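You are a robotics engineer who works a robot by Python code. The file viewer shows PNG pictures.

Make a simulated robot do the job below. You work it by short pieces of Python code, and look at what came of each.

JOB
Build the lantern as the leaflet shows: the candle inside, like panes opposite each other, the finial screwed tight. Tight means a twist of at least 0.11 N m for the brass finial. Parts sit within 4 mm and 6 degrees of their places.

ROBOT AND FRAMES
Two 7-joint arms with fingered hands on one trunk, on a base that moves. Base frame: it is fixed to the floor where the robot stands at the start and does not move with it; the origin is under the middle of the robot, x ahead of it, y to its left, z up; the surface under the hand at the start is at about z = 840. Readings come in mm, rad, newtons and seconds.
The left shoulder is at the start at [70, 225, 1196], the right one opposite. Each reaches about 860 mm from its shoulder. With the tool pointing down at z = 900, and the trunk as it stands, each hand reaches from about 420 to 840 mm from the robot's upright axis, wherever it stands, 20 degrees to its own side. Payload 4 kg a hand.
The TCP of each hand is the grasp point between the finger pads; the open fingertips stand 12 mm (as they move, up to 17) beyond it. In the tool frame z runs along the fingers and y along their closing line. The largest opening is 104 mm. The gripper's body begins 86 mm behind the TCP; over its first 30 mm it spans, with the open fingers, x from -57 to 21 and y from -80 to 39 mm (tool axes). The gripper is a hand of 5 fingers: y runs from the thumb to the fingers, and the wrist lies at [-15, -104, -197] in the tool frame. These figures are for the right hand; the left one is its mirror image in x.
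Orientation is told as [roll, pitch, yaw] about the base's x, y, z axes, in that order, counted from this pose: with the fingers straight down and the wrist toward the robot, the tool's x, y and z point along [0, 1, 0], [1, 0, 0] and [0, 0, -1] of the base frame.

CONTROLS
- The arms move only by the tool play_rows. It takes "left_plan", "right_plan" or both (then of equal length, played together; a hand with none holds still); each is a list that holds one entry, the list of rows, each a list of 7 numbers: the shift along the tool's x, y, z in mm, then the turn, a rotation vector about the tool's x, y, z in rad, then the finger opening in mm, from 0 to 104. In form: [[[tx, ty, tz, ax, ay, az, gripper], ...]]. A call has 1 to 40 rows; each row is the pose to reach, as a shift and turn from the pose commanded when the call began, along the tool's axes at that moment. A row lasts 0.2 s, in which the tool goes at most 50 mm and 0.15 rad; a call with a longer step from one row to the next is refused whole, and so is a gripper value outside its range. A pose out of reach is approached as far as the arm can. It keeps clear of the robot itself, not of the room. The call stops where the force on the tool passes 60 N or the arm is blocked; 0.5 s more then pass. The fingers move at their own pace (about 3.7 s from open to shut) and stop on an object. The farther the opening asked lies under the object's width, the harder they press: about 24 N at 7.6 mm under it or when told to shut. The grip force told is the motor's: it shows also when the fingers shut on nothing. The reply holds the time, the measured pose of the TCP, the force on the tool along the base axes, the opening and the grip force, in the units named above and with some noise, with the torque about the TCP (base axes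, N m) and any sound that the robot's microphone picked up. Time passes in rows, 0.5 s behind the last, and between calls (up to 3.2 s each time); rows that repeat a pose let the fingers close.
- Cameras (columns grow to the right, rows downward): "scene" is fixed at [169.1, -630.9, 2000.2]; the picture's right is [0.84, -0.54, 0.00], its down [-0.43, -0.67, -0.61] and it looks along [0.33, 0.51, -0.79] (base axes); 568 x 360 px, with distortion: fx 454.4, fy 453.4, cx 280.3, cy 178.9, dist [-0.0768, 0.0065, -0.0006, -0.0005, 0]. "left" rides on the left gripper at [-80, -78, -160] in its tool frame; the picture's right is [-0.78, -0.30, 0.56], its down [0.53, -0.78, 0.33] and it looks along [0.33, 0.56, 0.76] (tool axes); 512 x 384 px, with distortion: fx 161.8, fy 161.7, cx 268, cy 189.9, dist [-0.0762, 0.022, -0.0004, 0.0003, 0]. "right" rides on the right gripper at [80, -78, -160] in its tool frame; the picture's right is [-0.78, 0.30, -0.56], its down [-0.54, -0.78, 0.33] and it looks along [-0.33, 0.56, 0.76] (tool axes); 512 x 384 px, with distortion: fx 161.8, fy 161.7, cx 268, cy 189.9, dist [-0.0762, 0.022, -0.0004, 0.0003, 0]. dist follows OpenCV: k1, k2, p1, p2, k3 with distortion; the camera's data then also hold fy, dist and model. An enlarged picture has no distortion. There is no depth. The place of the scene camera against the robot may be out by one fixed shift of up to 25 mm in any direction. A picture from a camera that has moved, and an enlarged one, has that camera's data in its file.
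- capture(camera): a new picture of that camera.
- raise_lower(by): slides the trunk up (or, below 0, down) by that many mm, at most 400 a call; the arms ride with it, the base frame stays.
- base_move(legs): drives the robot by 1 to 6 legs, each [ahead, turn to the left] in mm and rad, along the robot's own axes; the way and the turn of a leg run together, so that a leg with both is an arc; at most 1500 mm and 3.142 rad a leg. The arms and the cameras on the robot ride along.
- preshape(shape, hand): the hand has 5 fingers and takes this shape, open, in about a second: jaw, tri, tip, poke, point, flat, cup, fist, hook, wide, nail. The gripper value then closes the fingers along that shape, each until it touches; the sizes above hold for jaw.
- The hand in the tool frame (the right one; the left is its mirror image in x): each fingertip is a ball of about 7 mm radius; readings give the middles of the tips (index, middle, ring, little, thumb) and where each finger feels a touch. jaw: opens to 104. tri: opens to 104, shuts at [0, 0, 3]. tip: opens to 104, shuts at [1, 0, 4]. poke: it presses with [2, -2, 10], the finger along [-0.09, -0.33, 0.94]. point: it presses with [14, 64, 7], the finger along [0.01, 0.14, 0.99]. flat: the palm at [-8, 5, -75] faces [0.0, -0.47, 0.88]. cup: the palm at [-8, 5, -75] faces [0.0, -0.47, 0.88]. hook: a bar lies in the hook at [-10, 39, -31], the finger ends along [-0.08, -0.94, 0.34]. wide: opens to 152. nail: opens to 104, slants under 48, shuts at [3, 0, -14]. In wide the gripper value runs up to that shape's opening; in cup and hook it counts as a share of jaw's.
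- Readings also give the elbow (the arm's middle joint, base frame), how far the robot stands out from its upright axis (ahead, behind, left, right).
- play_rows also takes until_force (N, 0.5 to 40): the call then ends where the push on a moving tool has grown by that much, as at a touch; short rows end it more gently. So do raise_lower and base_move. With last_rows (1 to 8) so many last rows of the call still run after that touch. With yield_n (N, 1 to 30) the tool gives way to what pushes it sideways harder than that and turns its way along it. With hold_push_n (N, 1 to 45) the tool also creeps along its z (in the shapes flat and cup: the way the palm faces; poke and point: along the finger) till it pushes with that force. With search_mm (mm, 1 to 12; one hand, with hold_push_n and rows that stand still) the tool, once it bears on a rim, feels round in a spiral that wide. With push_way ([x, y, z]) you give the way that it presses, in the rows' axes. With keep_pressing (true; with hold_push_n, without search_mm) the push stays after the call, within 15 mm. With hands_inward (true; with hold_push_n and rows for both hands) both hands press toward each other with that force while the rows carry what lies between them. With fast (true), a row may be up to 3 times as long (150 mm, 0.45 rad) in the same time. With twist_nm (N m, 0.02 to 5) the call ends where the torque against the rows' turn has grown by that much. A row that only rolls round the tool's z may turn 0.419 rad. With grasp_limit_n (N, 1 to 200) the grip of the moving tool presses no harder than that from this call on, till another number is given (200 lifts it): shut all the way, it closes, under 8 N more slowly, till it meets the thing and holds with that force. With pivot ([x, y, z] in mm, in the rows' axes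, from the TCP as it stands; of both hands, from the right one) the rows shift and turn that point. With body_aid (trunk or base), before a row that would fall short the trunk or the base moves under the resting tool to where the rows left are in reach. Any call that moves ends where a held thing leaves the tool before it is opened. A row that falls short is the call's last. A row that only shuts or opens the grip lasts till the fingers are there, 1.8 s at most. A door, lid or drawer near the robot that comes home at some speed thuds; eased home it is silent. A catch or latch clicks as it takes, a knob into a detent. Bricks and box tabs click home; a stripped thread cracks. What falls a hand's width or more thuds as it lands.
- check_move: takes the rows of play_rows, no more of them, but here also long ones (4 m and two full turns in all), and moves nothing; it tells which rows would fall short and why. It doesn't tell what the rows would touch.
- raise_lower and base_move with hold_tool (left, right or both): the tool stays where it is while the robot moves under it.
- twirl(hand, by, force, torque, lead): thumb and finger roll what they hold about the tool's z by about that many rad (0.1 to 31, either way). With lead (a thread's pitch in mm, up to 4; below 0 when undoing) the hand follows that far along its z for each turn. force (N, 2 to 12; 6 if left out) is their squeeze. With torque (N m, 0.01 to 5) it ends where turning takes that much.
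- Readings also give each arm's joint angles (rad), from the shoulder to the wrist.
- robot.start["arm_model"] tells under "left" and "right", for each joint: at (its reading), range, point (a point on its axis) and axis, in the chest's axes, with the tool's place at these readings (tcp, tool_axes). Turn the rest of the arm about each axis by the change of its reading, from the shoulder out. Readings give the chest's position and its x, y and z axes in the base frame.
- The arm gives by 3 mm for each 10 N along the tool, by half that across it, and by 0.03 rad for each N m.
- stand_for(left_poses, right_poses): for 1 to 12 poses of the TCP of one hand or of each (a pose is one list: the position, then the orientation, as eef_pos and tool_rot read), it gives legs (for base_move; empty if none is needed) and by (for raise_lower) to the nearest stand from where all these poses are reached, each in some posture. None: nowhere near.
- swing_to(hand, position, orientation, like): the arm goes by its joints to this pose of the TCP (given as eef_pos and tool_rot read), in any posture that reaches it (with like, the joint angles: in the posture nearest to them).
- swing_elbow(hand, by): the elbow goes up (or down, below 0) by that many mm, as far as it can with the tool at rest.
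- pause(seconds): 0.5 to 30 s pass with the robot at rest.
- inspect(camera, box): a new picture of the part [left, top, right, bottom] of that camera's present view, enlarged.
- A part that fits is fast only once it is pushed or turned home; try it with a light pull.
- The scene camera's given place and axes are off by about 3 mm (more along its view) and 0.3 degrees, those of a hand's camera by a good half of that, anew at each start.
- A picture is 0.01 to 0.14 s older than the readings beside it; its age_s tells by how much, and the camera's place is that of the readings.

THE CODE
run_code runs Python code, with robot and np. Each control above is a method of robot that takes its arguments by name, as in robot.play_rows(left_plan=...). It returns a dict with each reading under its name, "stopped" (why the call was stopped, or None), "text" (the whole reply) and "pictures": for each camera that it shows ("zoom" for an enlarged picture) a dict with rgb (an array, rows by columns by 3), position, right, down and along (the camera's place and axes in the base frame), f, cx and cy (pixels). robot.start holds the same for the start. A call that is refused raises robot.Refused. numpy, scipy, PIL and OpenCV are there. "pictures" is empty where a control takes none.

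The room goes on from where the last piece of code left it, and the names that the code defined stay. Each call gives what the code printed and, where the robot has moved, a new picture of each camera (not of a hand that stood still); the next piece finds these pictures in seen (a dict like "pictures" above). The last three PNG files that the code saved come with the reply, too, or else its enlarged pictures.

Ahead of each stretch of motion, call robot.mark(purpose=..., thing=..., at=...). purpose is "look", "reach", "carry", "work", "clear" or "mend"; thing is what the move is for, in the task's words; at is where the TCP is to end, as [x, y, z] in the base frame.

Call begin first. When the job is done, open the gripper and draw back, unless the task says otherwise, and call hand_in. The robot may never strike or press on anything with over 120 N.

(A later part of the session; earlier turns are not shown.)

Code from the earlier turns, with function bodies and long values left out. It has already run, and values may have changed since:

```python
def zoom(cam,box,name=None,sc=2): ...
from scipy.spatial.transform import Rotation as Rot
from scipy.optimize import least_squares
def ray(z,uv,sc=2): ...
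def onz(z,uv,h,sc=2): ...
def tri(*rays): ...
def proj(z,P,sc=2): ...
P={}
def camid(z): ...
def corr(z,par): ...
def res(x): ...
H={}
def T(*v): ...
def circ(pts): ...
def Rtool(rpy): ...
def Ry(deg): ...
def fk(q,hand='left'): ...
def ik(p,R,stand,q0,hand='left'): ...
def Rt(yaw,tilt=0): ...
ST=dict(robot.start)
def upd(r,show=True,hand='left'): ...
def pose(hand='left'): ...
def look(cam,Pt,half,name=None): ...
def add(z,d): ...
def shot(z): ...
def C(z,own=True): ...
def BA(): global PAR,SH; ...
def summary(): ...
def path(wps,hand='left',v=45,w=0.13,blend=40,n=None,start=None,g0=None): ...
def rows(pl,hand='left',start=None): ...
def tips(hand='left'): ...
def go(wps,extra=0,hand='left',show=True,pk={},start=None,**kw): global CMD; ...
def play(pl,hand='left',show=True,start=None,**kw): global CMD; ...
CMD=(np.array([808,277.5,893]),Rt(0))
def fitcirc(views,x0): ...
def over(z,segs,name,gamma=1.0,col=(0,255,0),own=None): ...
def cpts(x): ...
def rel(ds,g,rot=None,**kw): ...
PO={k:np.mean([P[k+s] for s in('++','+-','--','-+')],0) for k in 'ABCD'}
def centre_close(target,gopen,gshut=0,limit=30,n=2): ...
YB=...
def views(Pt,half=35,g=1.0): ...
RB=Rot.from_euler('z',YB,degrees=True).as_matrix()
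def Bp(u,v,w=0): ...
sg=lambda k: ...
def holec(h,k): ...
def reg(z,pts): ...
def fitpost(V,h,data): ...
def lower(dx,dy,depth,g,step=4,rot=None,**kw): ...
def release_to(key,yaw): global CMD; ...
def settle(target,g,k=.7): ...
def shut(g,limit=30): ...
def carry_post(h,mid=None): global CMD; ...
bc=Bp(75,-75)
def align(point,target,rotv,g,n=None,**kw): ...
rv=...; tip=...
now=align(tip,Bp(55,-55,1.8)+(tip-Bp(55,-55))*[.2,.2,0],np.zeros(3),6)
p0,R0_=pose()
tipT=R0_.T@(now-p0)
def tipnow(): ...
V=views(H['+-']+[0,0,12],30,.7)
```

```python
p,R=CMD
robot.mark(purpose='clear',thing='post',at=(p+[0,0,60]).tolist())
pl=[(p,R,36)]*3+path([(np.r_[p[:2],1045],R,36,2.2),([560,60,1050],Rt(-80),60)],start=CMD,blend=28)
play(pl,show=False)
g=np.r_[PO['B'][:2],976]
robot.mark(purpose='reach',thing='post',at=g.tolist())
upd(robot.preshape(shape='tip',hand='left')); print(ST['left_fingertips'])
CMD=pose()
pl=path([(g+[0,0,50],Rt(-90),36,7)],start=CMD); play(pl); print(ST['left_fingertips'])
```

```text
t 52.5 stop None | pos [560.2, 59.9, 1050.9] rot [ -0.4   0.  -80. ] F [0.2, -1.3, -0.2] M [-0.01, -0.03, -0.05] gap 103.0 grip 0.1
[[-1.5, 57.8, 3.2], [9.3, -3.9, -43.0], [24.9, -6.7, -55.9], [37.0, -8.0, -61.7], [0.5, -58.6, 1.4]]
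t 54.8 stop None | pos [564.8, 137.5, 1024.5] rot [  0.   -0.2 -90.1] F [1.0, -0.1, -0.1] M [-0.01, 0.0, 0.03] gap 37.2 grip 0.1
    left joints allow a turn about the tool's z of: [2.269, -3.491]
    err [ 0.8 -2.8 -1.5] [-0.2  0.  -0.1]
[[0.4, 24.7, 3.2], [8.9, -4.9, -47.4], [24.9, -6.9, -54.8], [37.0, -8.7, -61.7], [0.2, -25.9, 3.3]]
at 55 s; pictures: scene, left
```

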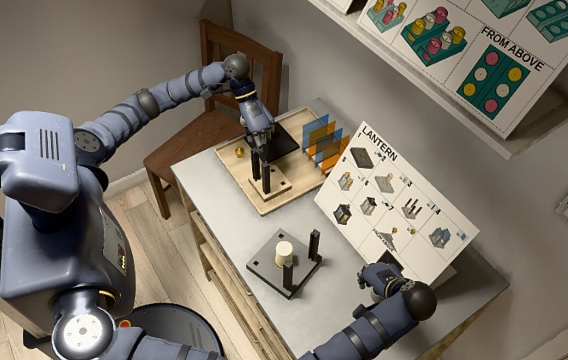

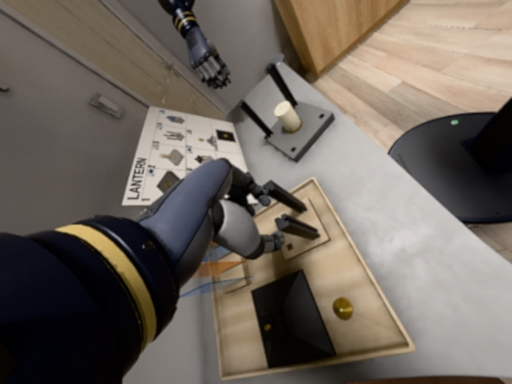

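```python
g=np.r_[PO['B'][:2],977]
d=(g-pose()[0])*[.6,.6,1]
go([(CMD[0]+d,CMD[1],36,2.6)]); e=pose()[0]-g; print(e)
if abs(e[0])<2 and abs(e[1])<2.5: shut(6,20)
z=look('left',pose()[0]-[0,0,20],60); over(z,[],'a.png',.6)
```

```text
t 56.0 stop None | pos [565.5, 139.6, 978.7] rot [  0.   -0.2 -90.1] F [0.1, -0.7, -0.4] M [-0.01, -0.01, -0.03] gap 37.3 grip 0.1
    left joints allow a turn about the tool's z of: [2.443, -3.316]
    err [ 2.  -2.3  0.2] [-0.2  0.  -0.1]
[ 1.5 -0.7  1.7]
t 57.5 stop None | pos [565.9, 139.5, 979.2] rot [  0.   -0.2 -90. ] F [0.9, 0.1, 0.7] M [-0.03, 0.01, 0.02] gap 16.9 grip 19.9
    left_mean force: [-0.01, 0.06, 0.07]
    left_touch: [[-4.0, 8.2, 3.2], -, -, -, [-1.2, -9.3, 2.0]]
    right_mean force: [0.05, -0.17, 0.11]
    left joints allow a turn about the tool's z of: [2.443, -3.316]
    err [ 2.4 -2.4  0.7] [-0.2  0.  -0. ]
[[-3.8, 12.9, 3.7], [9.4, -3.2, -53.6], [24.5, -7.8, -62.1], [36.5, -8.3, -67.7], [-0.6, -13.8, 2.5]]
at 57 s; pictures: scene, left, a.png
```

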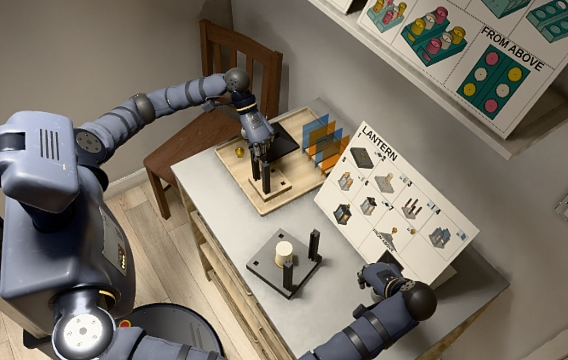

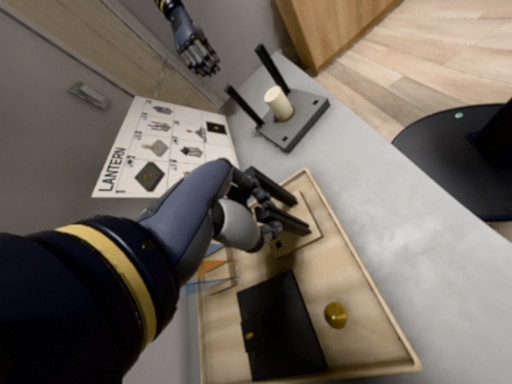

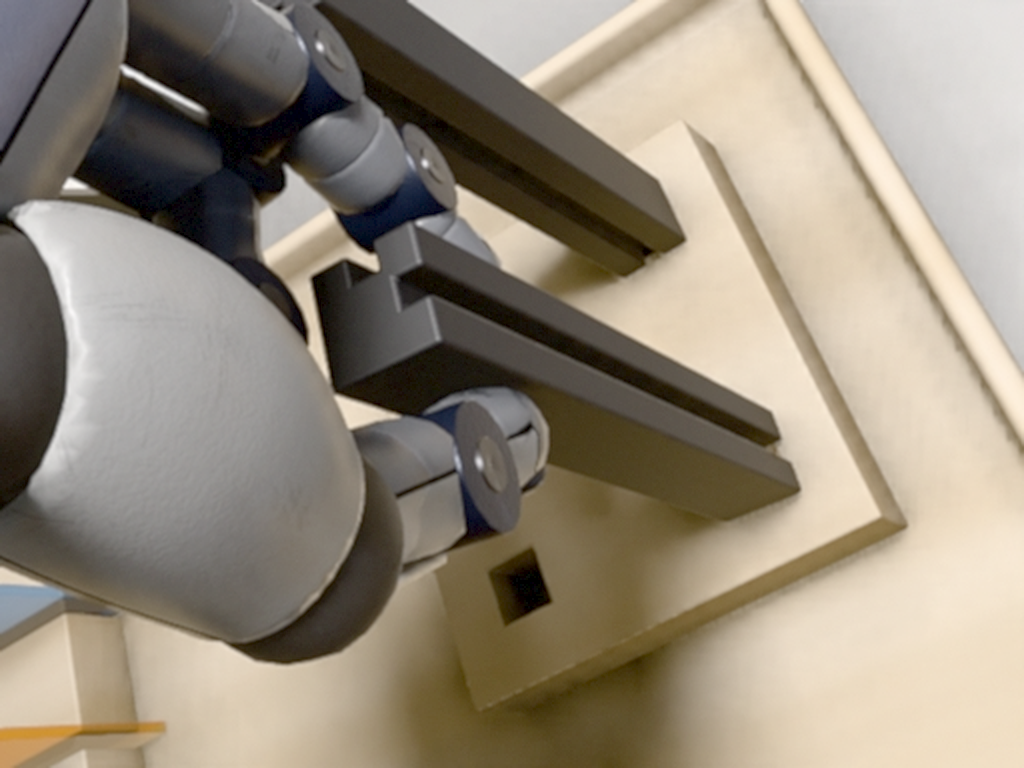

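```python
def carry_post(h,key,mid=None):
    global CMD
    CMD=pose(); p,R=CMD; Rp=Rt(YB-90)
    off=R.T@(np.r_[PO[key][:2],p[2]]-p)
    tgt=np.r_[H[h][:2],p[2]+23]-Rp@off
    robot.mark(purpose='carry',thing='post',at=[*tgt[:2].tolist(),p[2]])
    w=[(p+[0,0,25],R,6,2),(p+[0,0,65],R,6)]+([(np.array(mid),Rp,6)] if mid else [])+[(tgt+[0,0,42],Rp,6),(tgt,Rp,6,2.5)]
    go(w,extra=1,pk=dict(blend=20)); print(ST['left_fingertips'])
    return views(H[h]+[0,0,12],30,.7)
V=carry_post('++','B',[512,115,1046])
```

```text
t 60.7 stop None | pos [517.3, -73.8, 1000.8] rot [  0.1   0.1 -71.6] F [0.4, 0.0, -0.4] M [0.02, 0.02, 0.0] gap 16.5 grip 19.6
    left_touch: [[-3.9, 9.7, 3.5], -, -, -, [-2.5, -8.9, 1.6]]
    left joints allow a turn about the tool's z of: [2.967, -2.793]
    err [-0.8  1.3 -1.4] [ 0.1 -0.  -0. ]
[[-3.8, 12.9, 3.7], [9.2, -0.9, -59.0], [25.2, -3.7, -66.5], [36.9, -5.4, -70.7], [-3.3, -13.8, 2.1]]
at 61 s; pictures: scene, left, a.png, b.png, c.png
```

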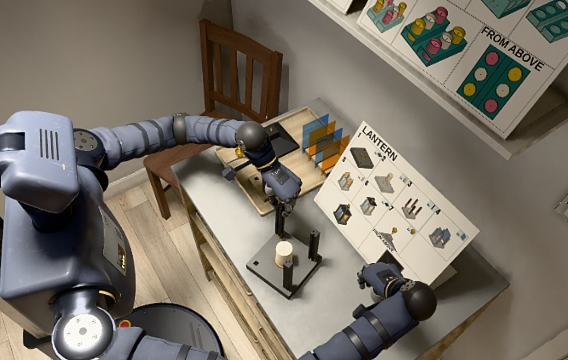

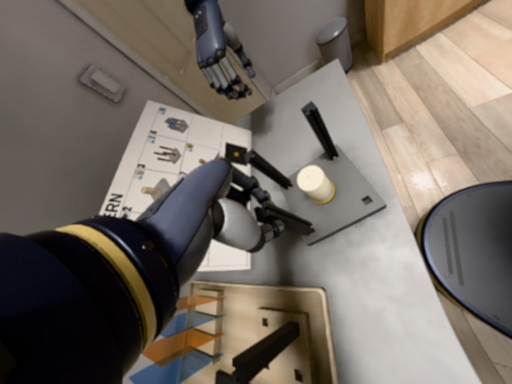

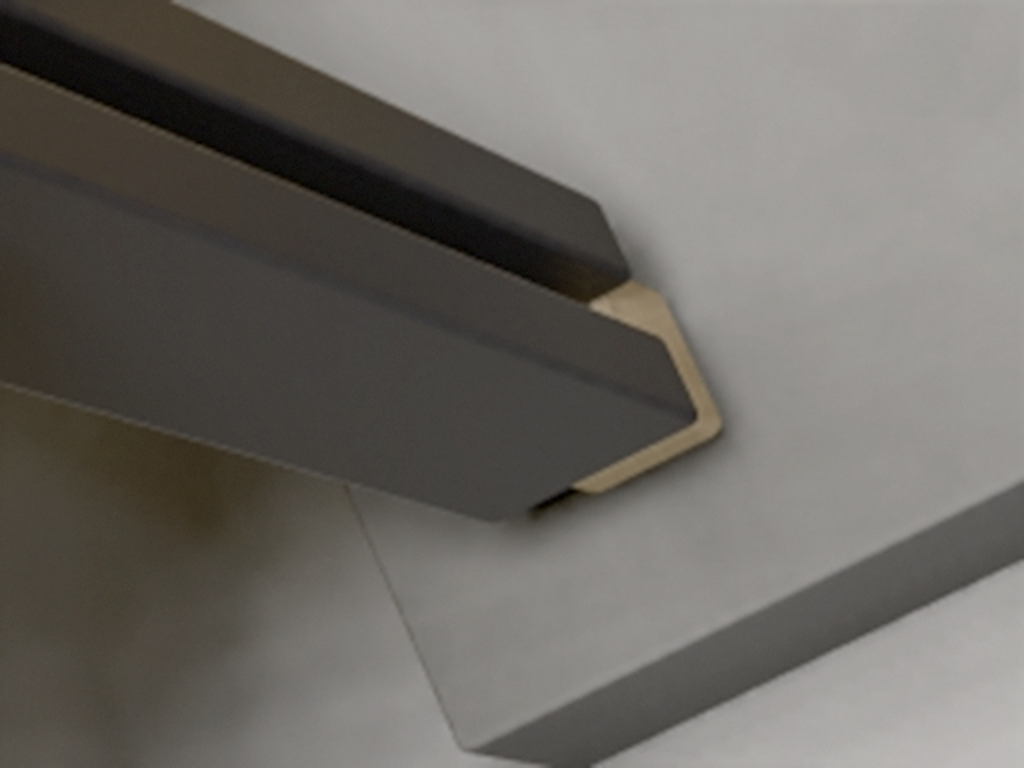

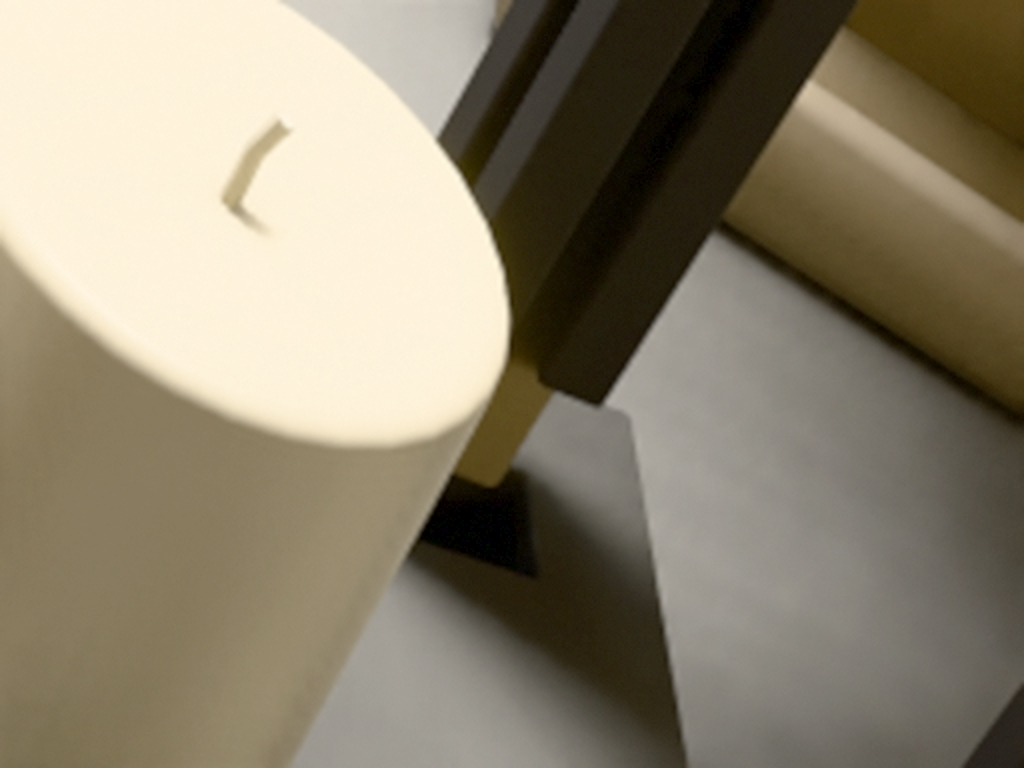

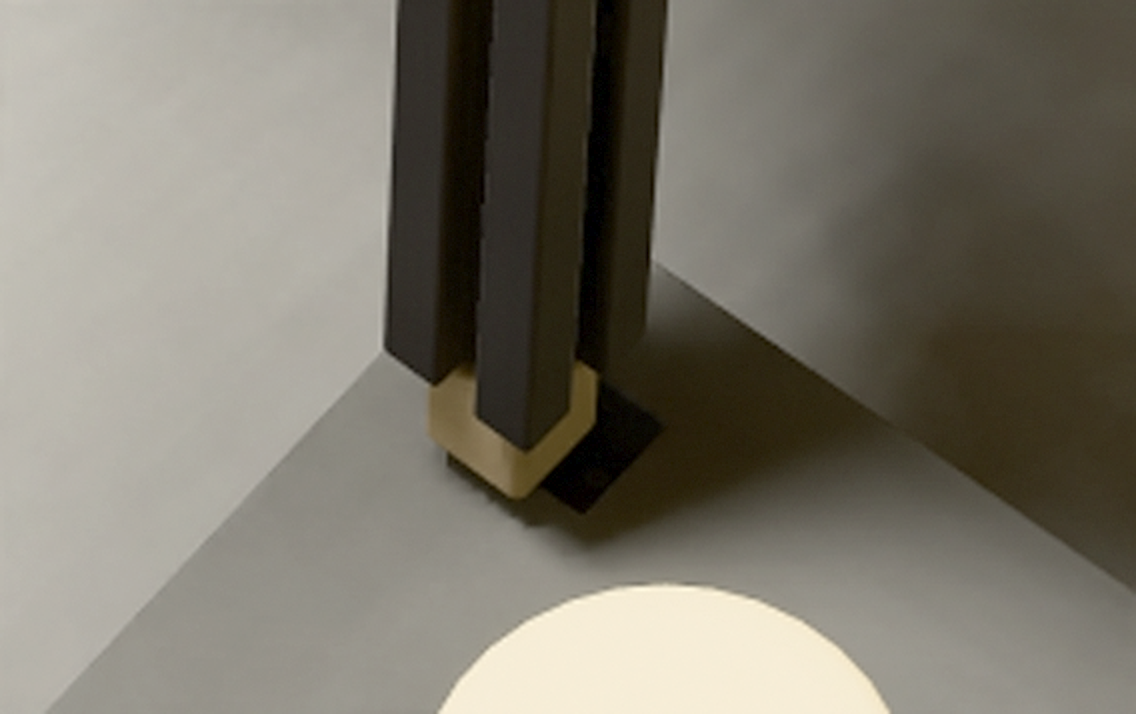

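```python
import inspect as _i
_tips=tips
def gpoint():
    tp=tips(); return (tp[0]+tp[4])/2 if ST['left_shape']=='tip' else ((tp[0]+tp[1])/2+tp[4])/2
def fitpost(V,h,data):
    cs=[reg(z,[(holec(h,k),uv) for k,uv in d.get('h',{}).items()]+d.get('x',[])) for z,d in zip(V,data)]
    gp=gpoint()
    def f(x):
        R=Rot.from_rotvec(x[3:6]).as_matrix()@RB; r=[]
        for c,d in zip(cs,data):
            for k,uv in d.get('s',{}).items(): r+=list((proj(c,x[:3]+R@np.r_[x[6]*sg(k),0])-uv)/2.5)
            for k,uv in d.get('p',{}).items(): r+=list((proj(c,x[:3]+R@np.r_[x[7]*sg(k),-x[8]])-uv)/3.5)
        r+=list((R.T@(gp-x[:3]))[:2]/.7)+[(x[6]-8.75)/.2,(x[7]-5.9)/.2,(x[8]-15.7)/.5]
        return np.array(r)
    s=least_squares(f,np.r_[H[h]+[0,0,25],0,0,0,8.8,6,15]); x=s.x
    R=Rot.from_rotvec(x[3:6]).as_matrix()@RB; tip=x[:3]+R@[0,0,-x[8]]
    print('shoulder',x[:3],'rot',np.degrees(x[3:6]),'dims',x[6:],'maxres',np.abs(s.fun).max().round(1),'tip-hole',tip-Bp(*(55*sg(h))))
    return tip,x[3:6]
bc=Bp(75,75)
tip,rv=fitpost(V,'++',[dict(x=[(bc,(461,752))],h={'++':(532,519)},s={'--':(595,200),'-+':(700,419),'++':(495,524)},p={'--':(661,293),'-+':(726,433),'++':(594,496)}),
dict(x=[(bc,(630,414))],h={'+-':(539,578)},s={'+-':(602,407)},p={'+-':(497,490)}),
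dict(h={'--':(584,515),'+-':(664,427)},s={'-+':(384,348),'--':(526,454)},p={'-+':(428,437),'--':(519,503),'+-':(598,417)})])
```

```text
reg left [-2.7  0.3] res 2.75
  reg right [ -7.1 -29.4] res 3.0
  reg scene [ 0.1 -1.3] res 2.5
shoulder [510.1 -74.3 888. ] rot [ 0.3  1.8 -0.3] dims [ 8.7  5.8 16. ] maxres 1.6 tip-hole [-6.5  0.9  5.7]
at 61 s; pictures: none, as the robot has not moved
```

```python
def insert_post(tip,rv,h):
    global tipT
    hp=Bp(*(55*sg(h)))
    now=align(tip,hp+[0,0,3.5]+(tip-hp)*[.12,.12,0],-rv,6)
    p0,Rr=pose(); tipT=Rr.T@(now-p0); e=now-hp; print('before',e)
    d=-e[:2]*.45
    rel([[*d,-z] for z in (1.5,3.5,6,9,13,17,20,23)],6,until_force=2.5); print(tipnow()-hp)
insert_post(tip,rv,'++')
V=views(H['++']+[0,0,12],30,.7)
```

```text
t 61.3 stop None | pos [519.1, -73.6, 996.9] rot [  1.5  -0.3 -71.5] F [0.1, -0.6, 0.4] M [0.02, 0.0, 0.02] gap 16.5 grip 19.9
    left_touch: [[-3.8, 8.9, 2.6], -, -, -, [-3.3, -9.4, 1.8]]
    left joints allow a turn about the tool's z of: [2.967, -2.793]
    err [-0.7  1.6 -3.3] [ 0.5  0.2 -0.3]
point err [-0.5  1.3 -1.9]
before [-1.2  1.4  1.6]
t 63.6 stop stopped in row 8 (left hand): the force on the tool changed by as much as was asked; the commanded pose now lies on the row's line, as far along as the tool got | pos [518.1, -76.7, 978.8] rot [  1.8  -0.7 -71.4] F [0.0, 0.1, 1.0] M [0.05, 0.02, -0.01] gap 16.3 grip 19.9
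    left_touch: [[-3.9, 10.0, 3.4], -, -, -, [-4.5, -8.5, 2.2]]
    left joints allow a turn about the tool's z of: [3.142, -1.222]
    stopped in row 8 (left hand): the force on the tool changed by as much as was asked; the commanded pose now lies on the row's line, as far along as the tool got
[ -1.3  -2.5 -16.5]
at 64 s; pictures: scene, left, a.png, b.png, c.png
```

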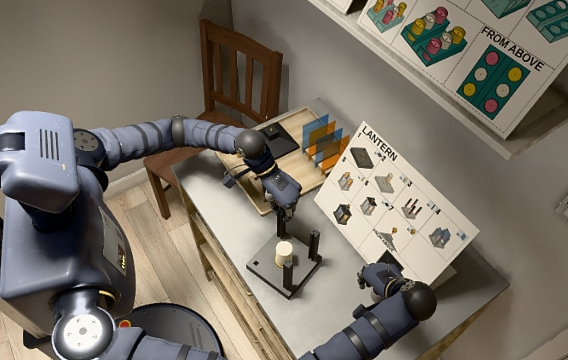

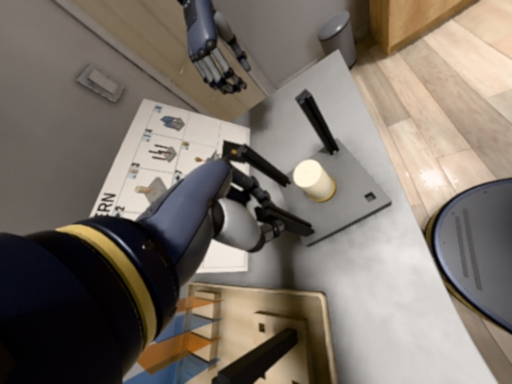

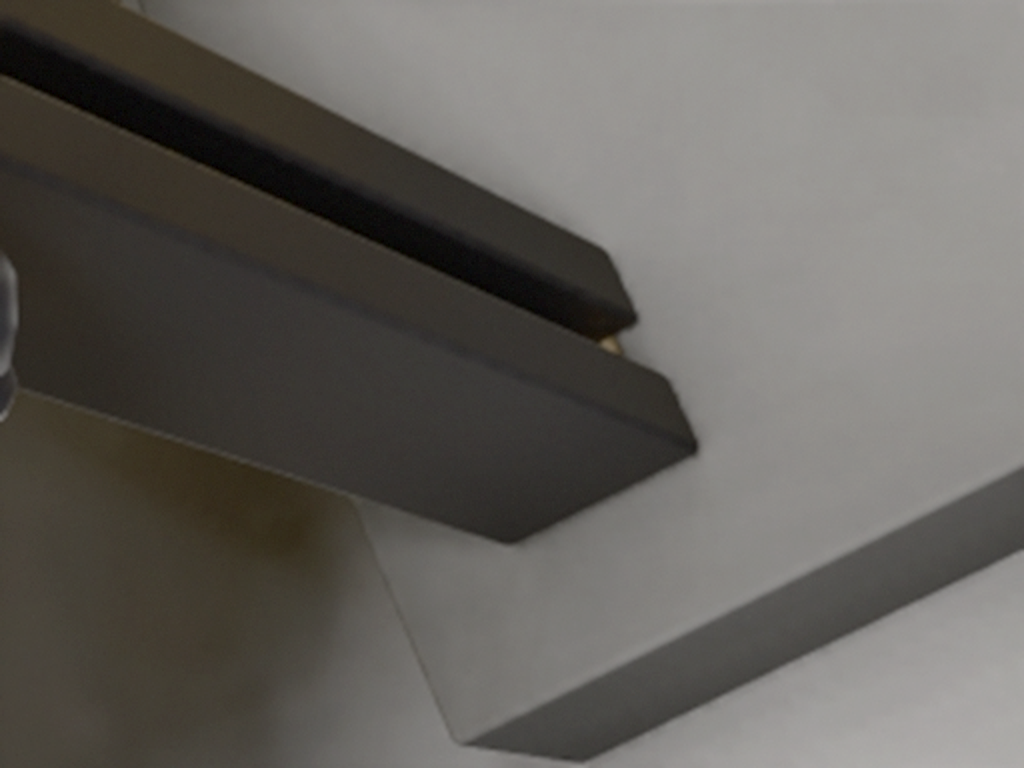

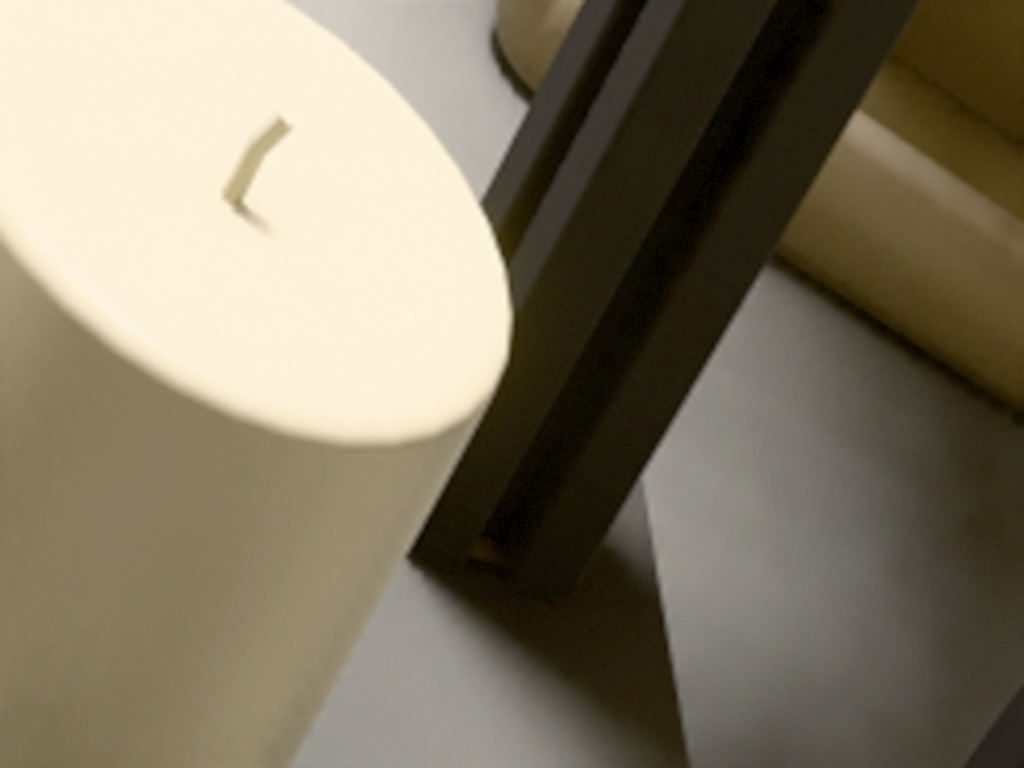

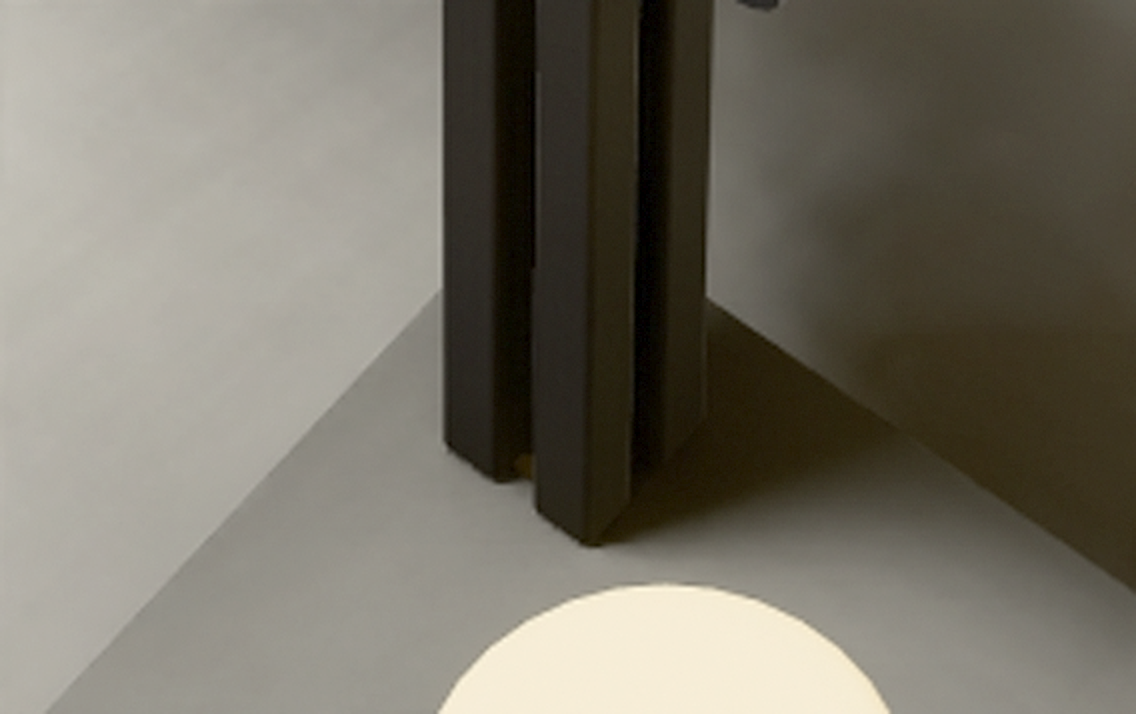

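```python
p,R=CMD
robot.mark(purpose='clear',thing='post',at=(p+[0,0,60]).tolist())
play([(p,R,36)],show=False)
g=np.r_[PO['D'][:2],977]
robot.mark(purpose='reach',thing='post',at=g.tolist())
go([(np.r_[p[:2],1045],R,36,2.2),(g+[0,0,68],Rt(0),36),(g+[0,0,14],Rt(0),36,2.5)],extra=0,pk=dict(blend=28))
e=settle(g,36,.6)
if abs(e[1])<2 and abs(e[0])<2.5: shut(6,20)
z=look('left',pose()[0]-[0,0,20],60); over(z,[],'a.png',.6)
```

```text
t 68.9 stop None | pos [566.6, 82.2, 990.4] rot [-0.2  0.1 -0.1] F [-0.5, 0.8, 0.1] M [0.02, -0.01, 0.03] gap 35.4 grip 0.0
    left joints allow a turn about the tool's z of: [4.014, -1.745]
    err [ 3.   1.8 -0.6] [-0.2  0.1 -0.1]
settled err [ 0.1 -1.4  0.6]
t 71.0 stop None | pos [563.1, 79.7, 977.6] rot [-0.2  0.1  0.2] F [0.0, -0.1, -0.1] M [0.02, -0.01, -0.02] gap 17.4 grip 20.0
    left_mean force: [0.04, 0.48, -0.22]
    left_touch: [[-4.3, 10.2, 3.6], -, -, -, [-0.3, -8.5, 2.3]]
    right_mean force: [-0.18, 0.13, -0.04]
    left joints allow a turn about the tool's z of: [4.014, -1.745]
    err [1.3 0.4 0. ] [-0.2  0.1  0.2]
[[-5.0, 12.6, 3.9], [9.3, -3.2, -52.7], [25.4, -7.1, -60.8], [36.0, -7.7, -66.9], [0.0, -12.8, 1.6]]
at 71 s; pictures: scene, left, a.png
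```

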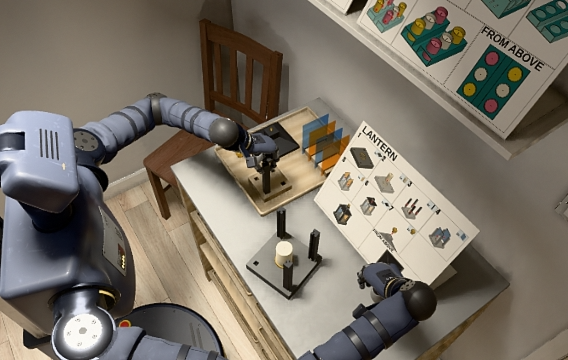

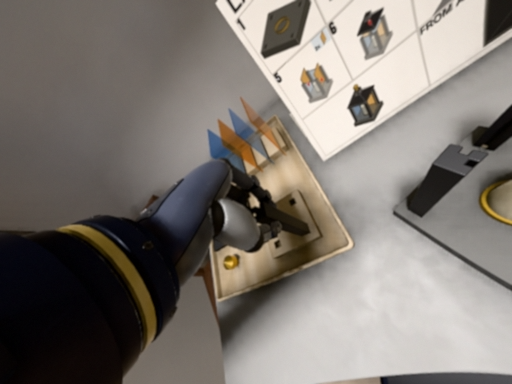

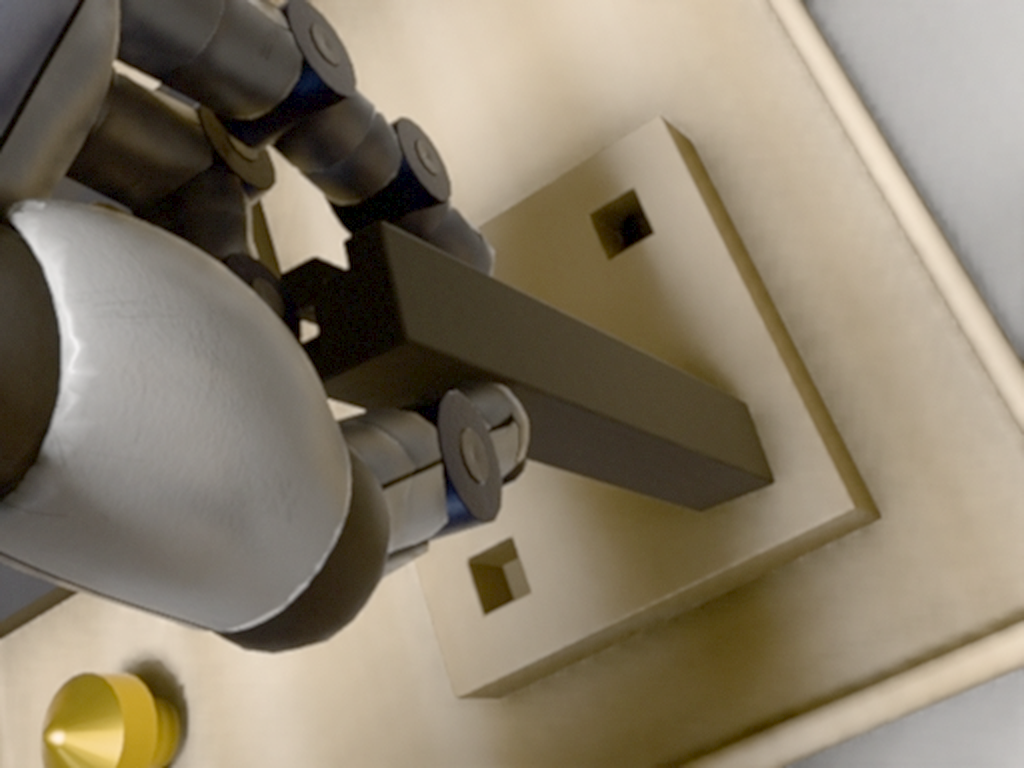

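```python
CMD=pose(); p,R=CMD; Rp=Rt(YB-90); h='-+'
tgt=np.r_[H[h][:2],p[2]+24]-Rp@[-2,0,0]
robot.mark(purpose='carry',thing='post',at=[*tgt[:2].tolist(),p[2]])
w=[(p+[0,0,25],R,6,2),(p+[0,0,65],R,6),([462,0,1048],Rt(-40),6),(tgt+[0,0,42],Rp,6),(tgt,Rp,6,2.5)]
pl=path(w,start=CMD,blend=20); t=robot.check_move(left_plan=[rows(pl,start=CMD)])['text']; print(t)
if t.startswith('every'):
    play(pl+[pl[-1]],grasp_limit_n=13); print(ST['left_fingertips'])
    V=views(H[h]+[0,0,12],30,.7)
```

```text
every row is in reach
left fingertips at the last pose, as now bent (base frame): [[413.0, -122.0, 998.0], [420.0, -102.0, 1054.0], [435.0, -94.0, 1062.0], [445.0, -90.0, 1068.0], [409.0, -96.0, 999.0]]
t 74.8 stop None | pos [411.4, -109.1, 999.3] rot [  0.1   0.5 -71.5] F [-0.4, 0.9, -0.2] M [-0.01, 0.01, -0.01] gap 15.5 grip 12.9
    left_touch: [[-1.4, 10.5, 4.0], -, -, -, [-0.3, -8.5, 3.7]]
    left joints allow a turn about the tool's z of: [3.491, -2.269]
    err [-2.3  0.2 -2.3] [0.5 0.1 0. ]
[[-1.4, 13.2, 4.2], [9.3, -2.4, -59.3], [25.2, -3.9, -65.9], [37.3, -4.8, -71.0], [-1.2, -13.7, 3.0]]
at 75 s; pictures: scene, left, a.png, b.png, c.png
```

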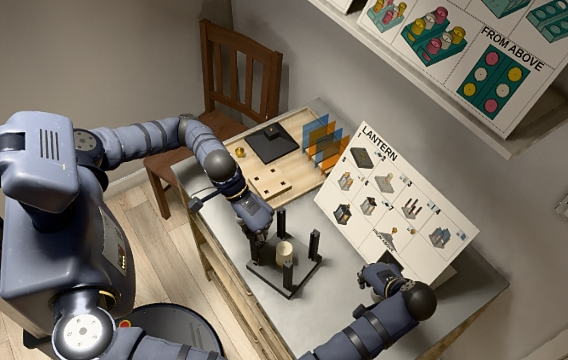

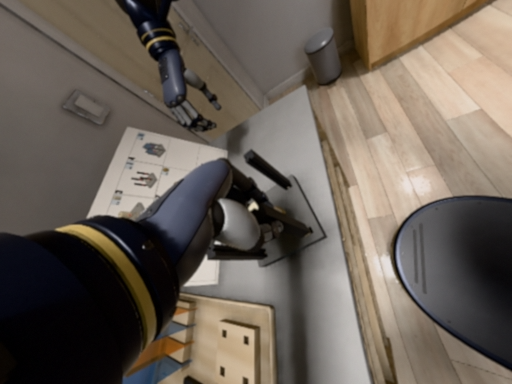

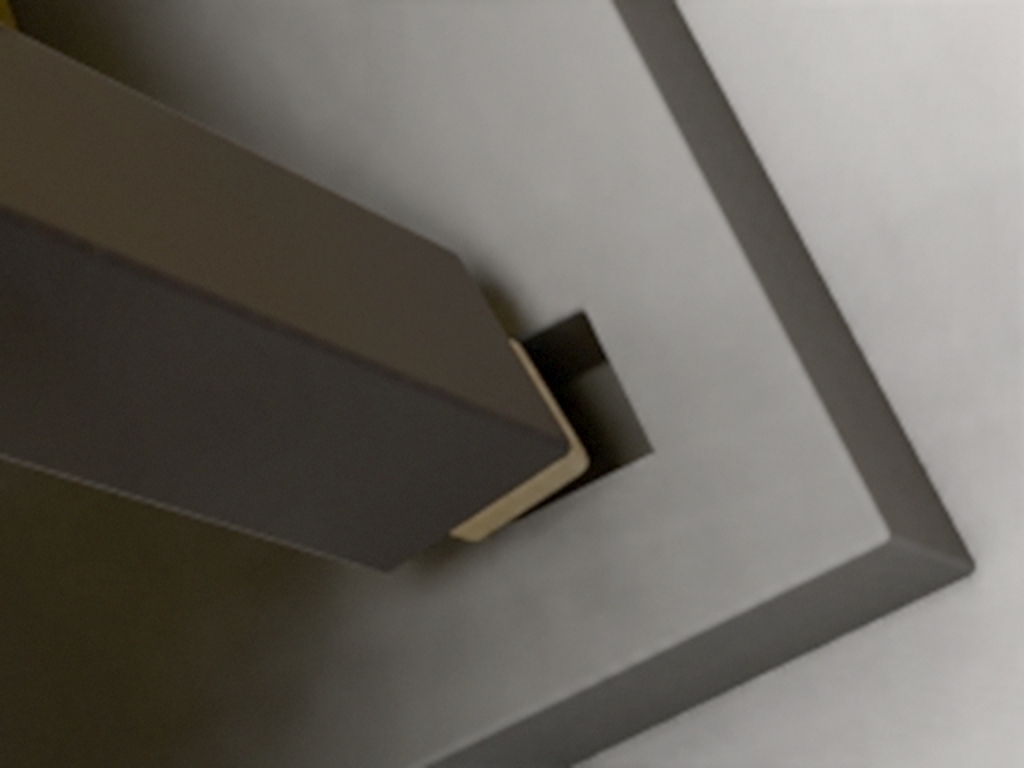

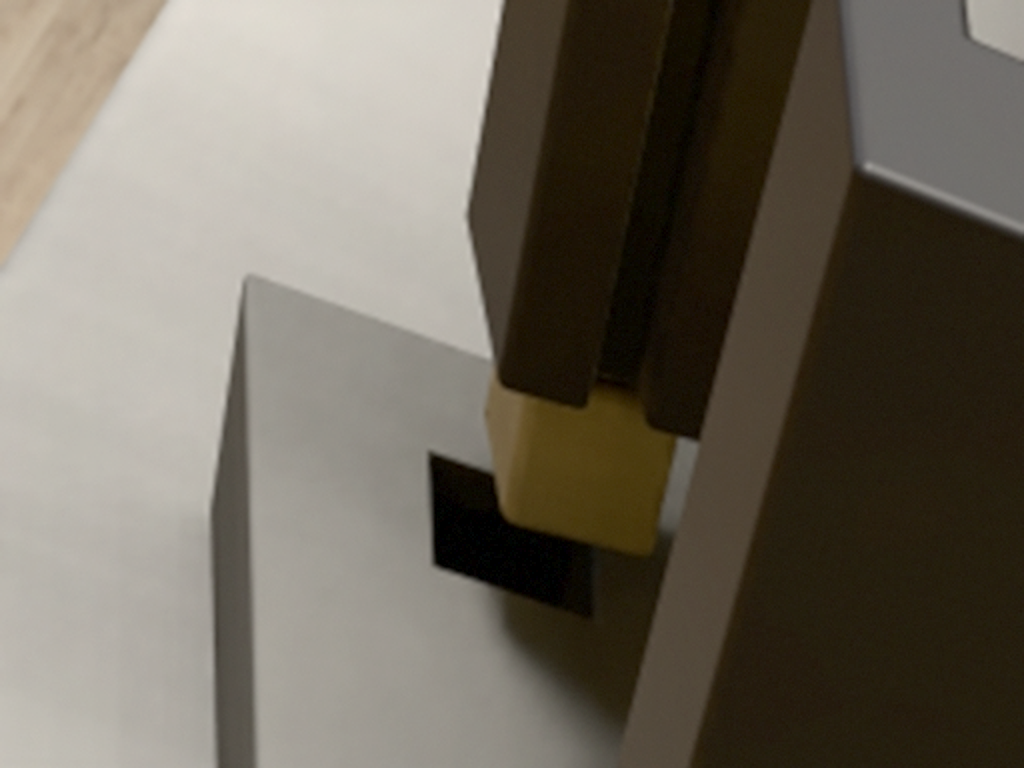

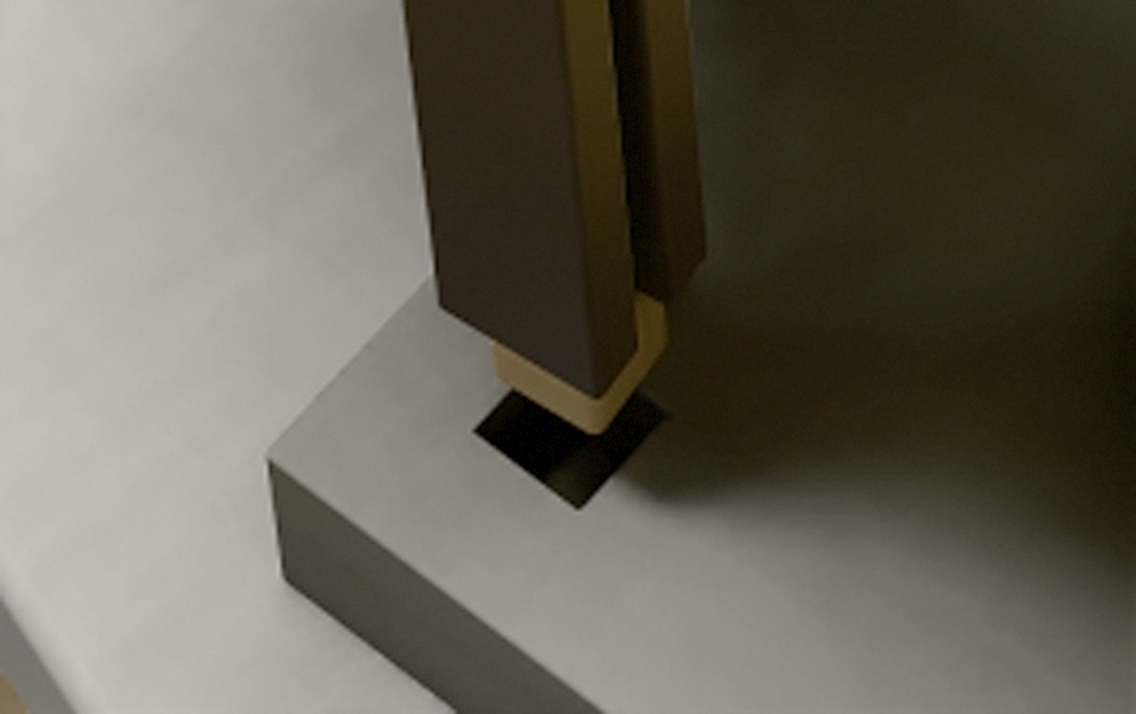

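```python
bc=Bp(-75,75)
tip,rv=fitpost(V,'-+',[dict(x=[(bc,(891,538))],h={'--':(583,308),'-+':(655,452)},s={'--':(456,253),'-+':(570,448),'++':(388,574)},p={'-+':(592,466),'++':(471,546)}),
dict(x=[(bc,(247,274))],h={'-+':(428,450),'--':(432,565),'+-':(596,619)},s={'-+':(467,214),'--':(500,385)},p={'--':(505,521),'+-':(655,559)}),
dict(x=[(bc,(266,456))],h={'-+':(471,431),'--':(579,512),'+-':(672,414)},s={'-+':(438,306),'--':(597,401),'+-':(708,253)},p={'-+':(496,380),'--':(597,439),'+-':(669,341)})])
if np.linalg.norm((tip-H['-+'])[:2])<9 and np.linalg.norm(rv)<.2:
    insert_post(tip,rv,'-+')
    V=views(H['-+']+[0,0,12],30,.7)
```

```text
reg left [ 8.9 -7.9] res 1.5
  reg right [-21.1 -36.2] res 5.25
  reg scene [-2.6 -2. ] res 2.25
shoulder [ 414.3 -107.8  888.3] rot [ 0.8 -1.7  6. ] dims [ 8.7  5.8 16.1] maxres 2.3 tip-hole [3.  2.4 5.8]
t 75.7 stop None | pos [414.2, -108.4, 997.5] rot [ -1.7  -0.4 -77.1] F [-0.4, -0.3, -0.4] M [-0.01, -0.04, -0.02] gap 15.5 grip 13.0
    left_touch: [[-2.4, 9.4, 4.5], -, -, -, [-0.9, -9.1, 2.7]]
    left joints allow a turn about the tool's z of: [3.316, -2.443]
    err [-0.5  1.1 -1.8] [-0.  -0.2  0.4]
point err [ 2.3 -0.2  0.5]
before [2.7 0.1 4. ]
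t 78.1 stop stopped in row 8 (left hand): the force on the tool changed by as much as was asked; the commanded pose now lies on the row's line, as far along as the tool got | pos [412.6, -108.2, 977.6] rot [ -1.7  -0.2 -77.5] F [0.1, 0.4, 0.8] M [0.02, 0.0, 0.02] gap 15.9 grip 13.0
    left_touch: [[-3.1, 10.0, 4.0], -, -, -, [-0.6, -9.4, 2.6]]
    left joints allow a turn about the tool's z of: [3.316, -2.443]
    stopped in row 8 (left hand): the force on the tool changed by as much as was asked; the commanded pose now lies on the row's line, as far along as the tool got
[  1.    0.7 -15.9]
at 78 s; pictures: scene, left, a.png, b.png, c.png
```

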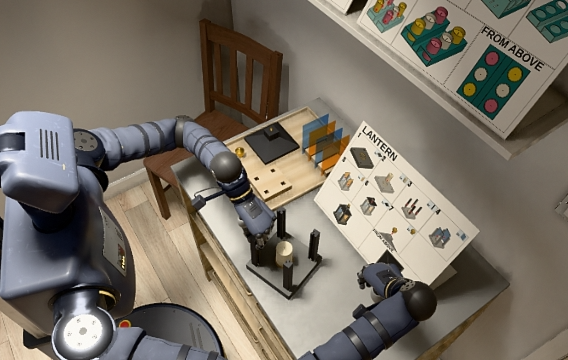

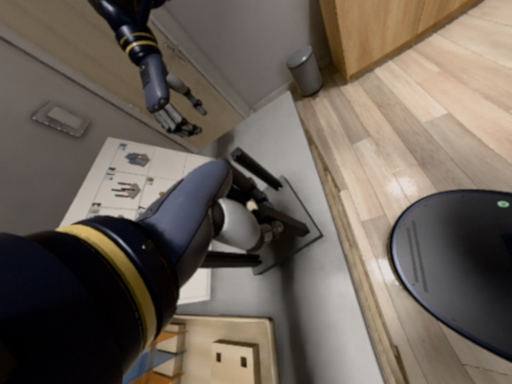

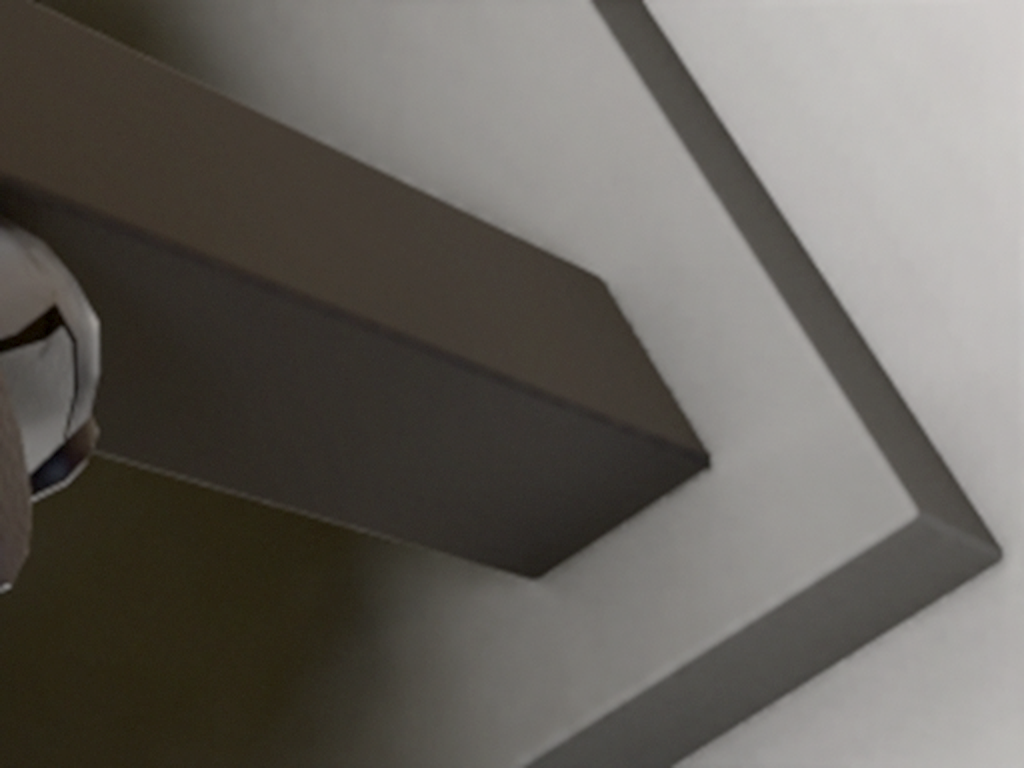

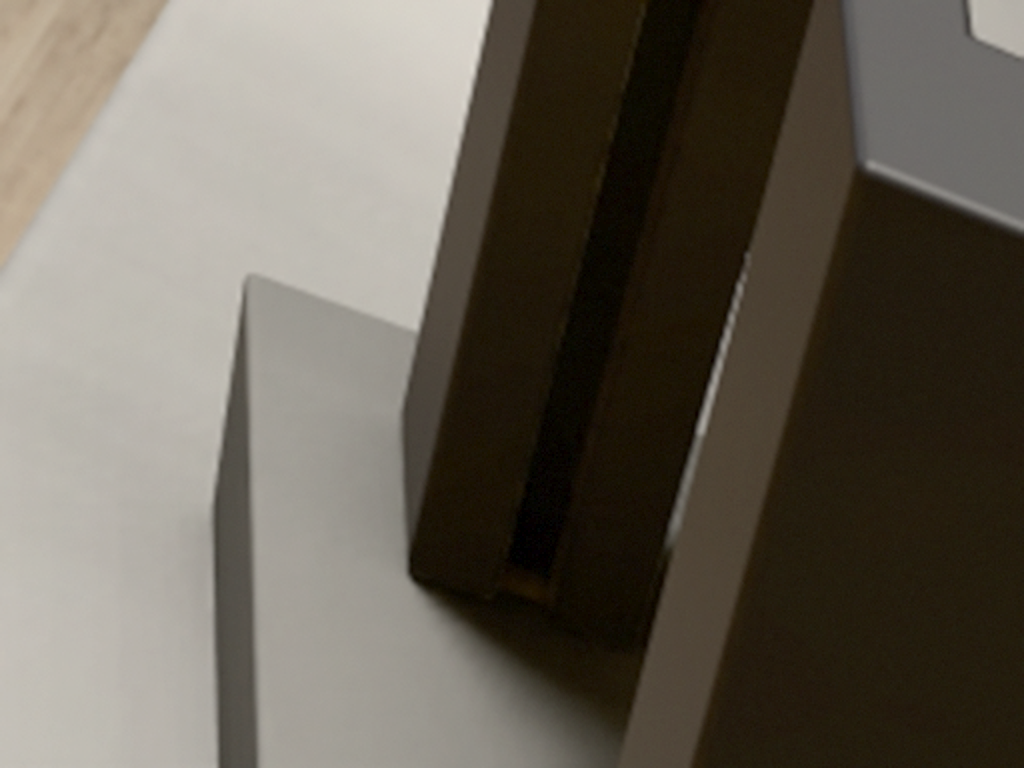

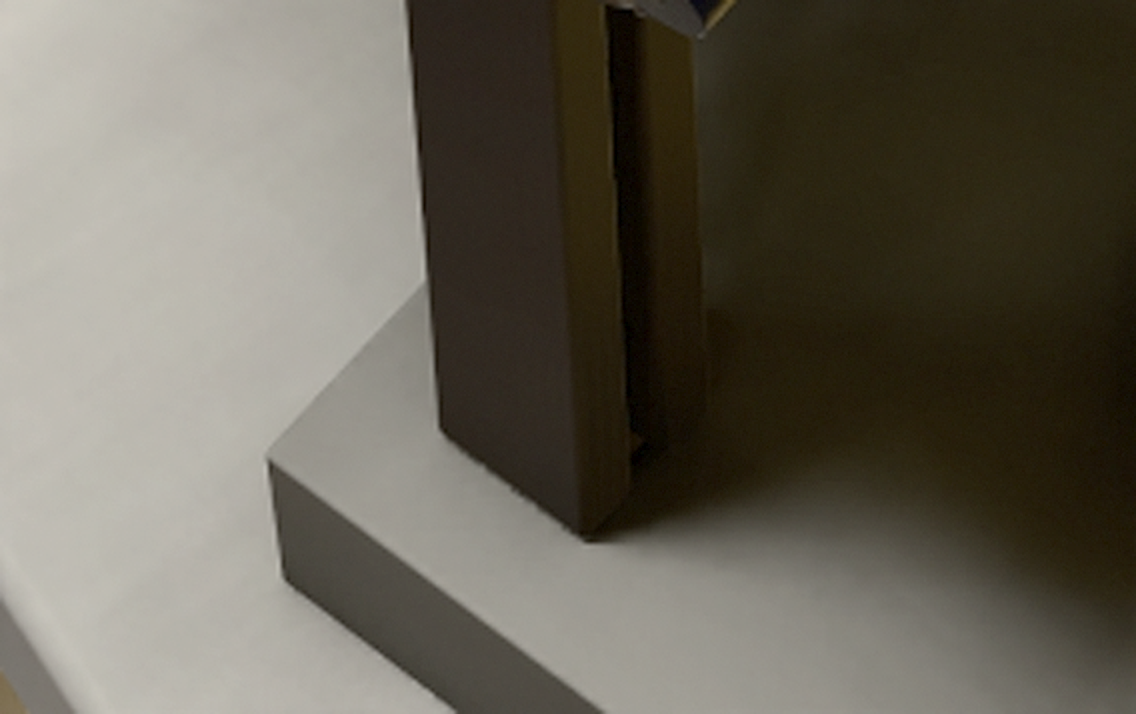

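```python
for i in '1234': print(i,P['p'+i+'n'],P['p'+i+'f'],P['p'+i+'nb'])
p,R=CMD
robot.mark(purpose='clear',thing='post',at=(p+[0,0,60]).tolist())
play([(p,R,36)],show=False)
g=(P['p1n']+P['p1f'])/2-[0,0,8]
robot.mark(purpose='reach',thing='blue pane',at=g.tolist())
go([(np.r_[p[:2],1050],R,36,2.2),([600,40,1065],Rt(-85,12),70)],pk=dict(blend=30))
upd(robot.preshape(shape='tri',hand='left')); CMD=pose()
for tl in (15,20,25):
    pl=path([(g+[0,0,60],Rt(-90,tl),16),(g,Rt(-90,tl),16),(g+[-100,0,170],Rt(-90,tl),16),(Bp(55,0,275),Rt(YB-180,tl),16),(Bp(55,0,125),Rt(YB-180,tl),16)],start=CMD)
    print(tl,len(pl),robot.check_move(left_plan=[rows(pl,start=CMD)])['text'].split('\n')[0])
VT=[look(c,Bp(0,0,136),80) for c in ('left','right','scene')]
def postw(h,z=136,c=None):
    c=55*sg(h) if c is None else c; s=-sg(h); a=8.75; gw=2.5; gd=a-4.6
    pts=[(a,a),(a,gw),(gd,gw),(gd,-gw),(a,-gw),(a,-a),(-a,-a),(-a,a),(-gw,a),(-gw,gd),(gw,gd),(gw,a),(a,a)]
    return [Bp(c[0]+s[0]*x,c[1]+s[1]*y,z) for x,y in pts]
for z,n in zip(VT,'abc'): over(z,[postw(h) for h in H],n+'.png',.7)
```

```text
1 [749.9 163.2 978.3] [848.  162.7 978.4] [749.9 159.4 846. ]
2 [749.6 126.9 979. ] [847.8 126.7 978.5] [750.1 123.5 845.3]
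3 [749.6  90.9 978.8] [847.4  90.6 978.5] [749.8  87.6 845.7]
4 [748.6  55.  979.7] [847.4  54.5 978.2] [749.6  51.5 845.4]
t 81.9 stop None | pos [602.4, 38.1, 1063.8] rot [ 11.9   0.1 -85.1] F [0.4, 0.6, 0.3] M [0.04, 0.0, -0.01] gap 68.0 grip 0.0
    left joints allow a turn about the tool's z of: [2.618, -3.142]
    err [ 2.4 -1.9 -1.2] [ 0.   0.1 -0.1]
t 82.8 stop None | pos [602.0, 37.9, 1063.4] rot [ 11.9   0.2 -85.1] F [-0.2, 0.3, 0.1] M [0.01, -0.01, 0.02] gap 94.7 grip 0.0
15 26 every row is in reach
20 26 every row is in reach
25 26 every row is in reach
at 83 s; pictures: scene, left, a.png, b.png, c.png
```

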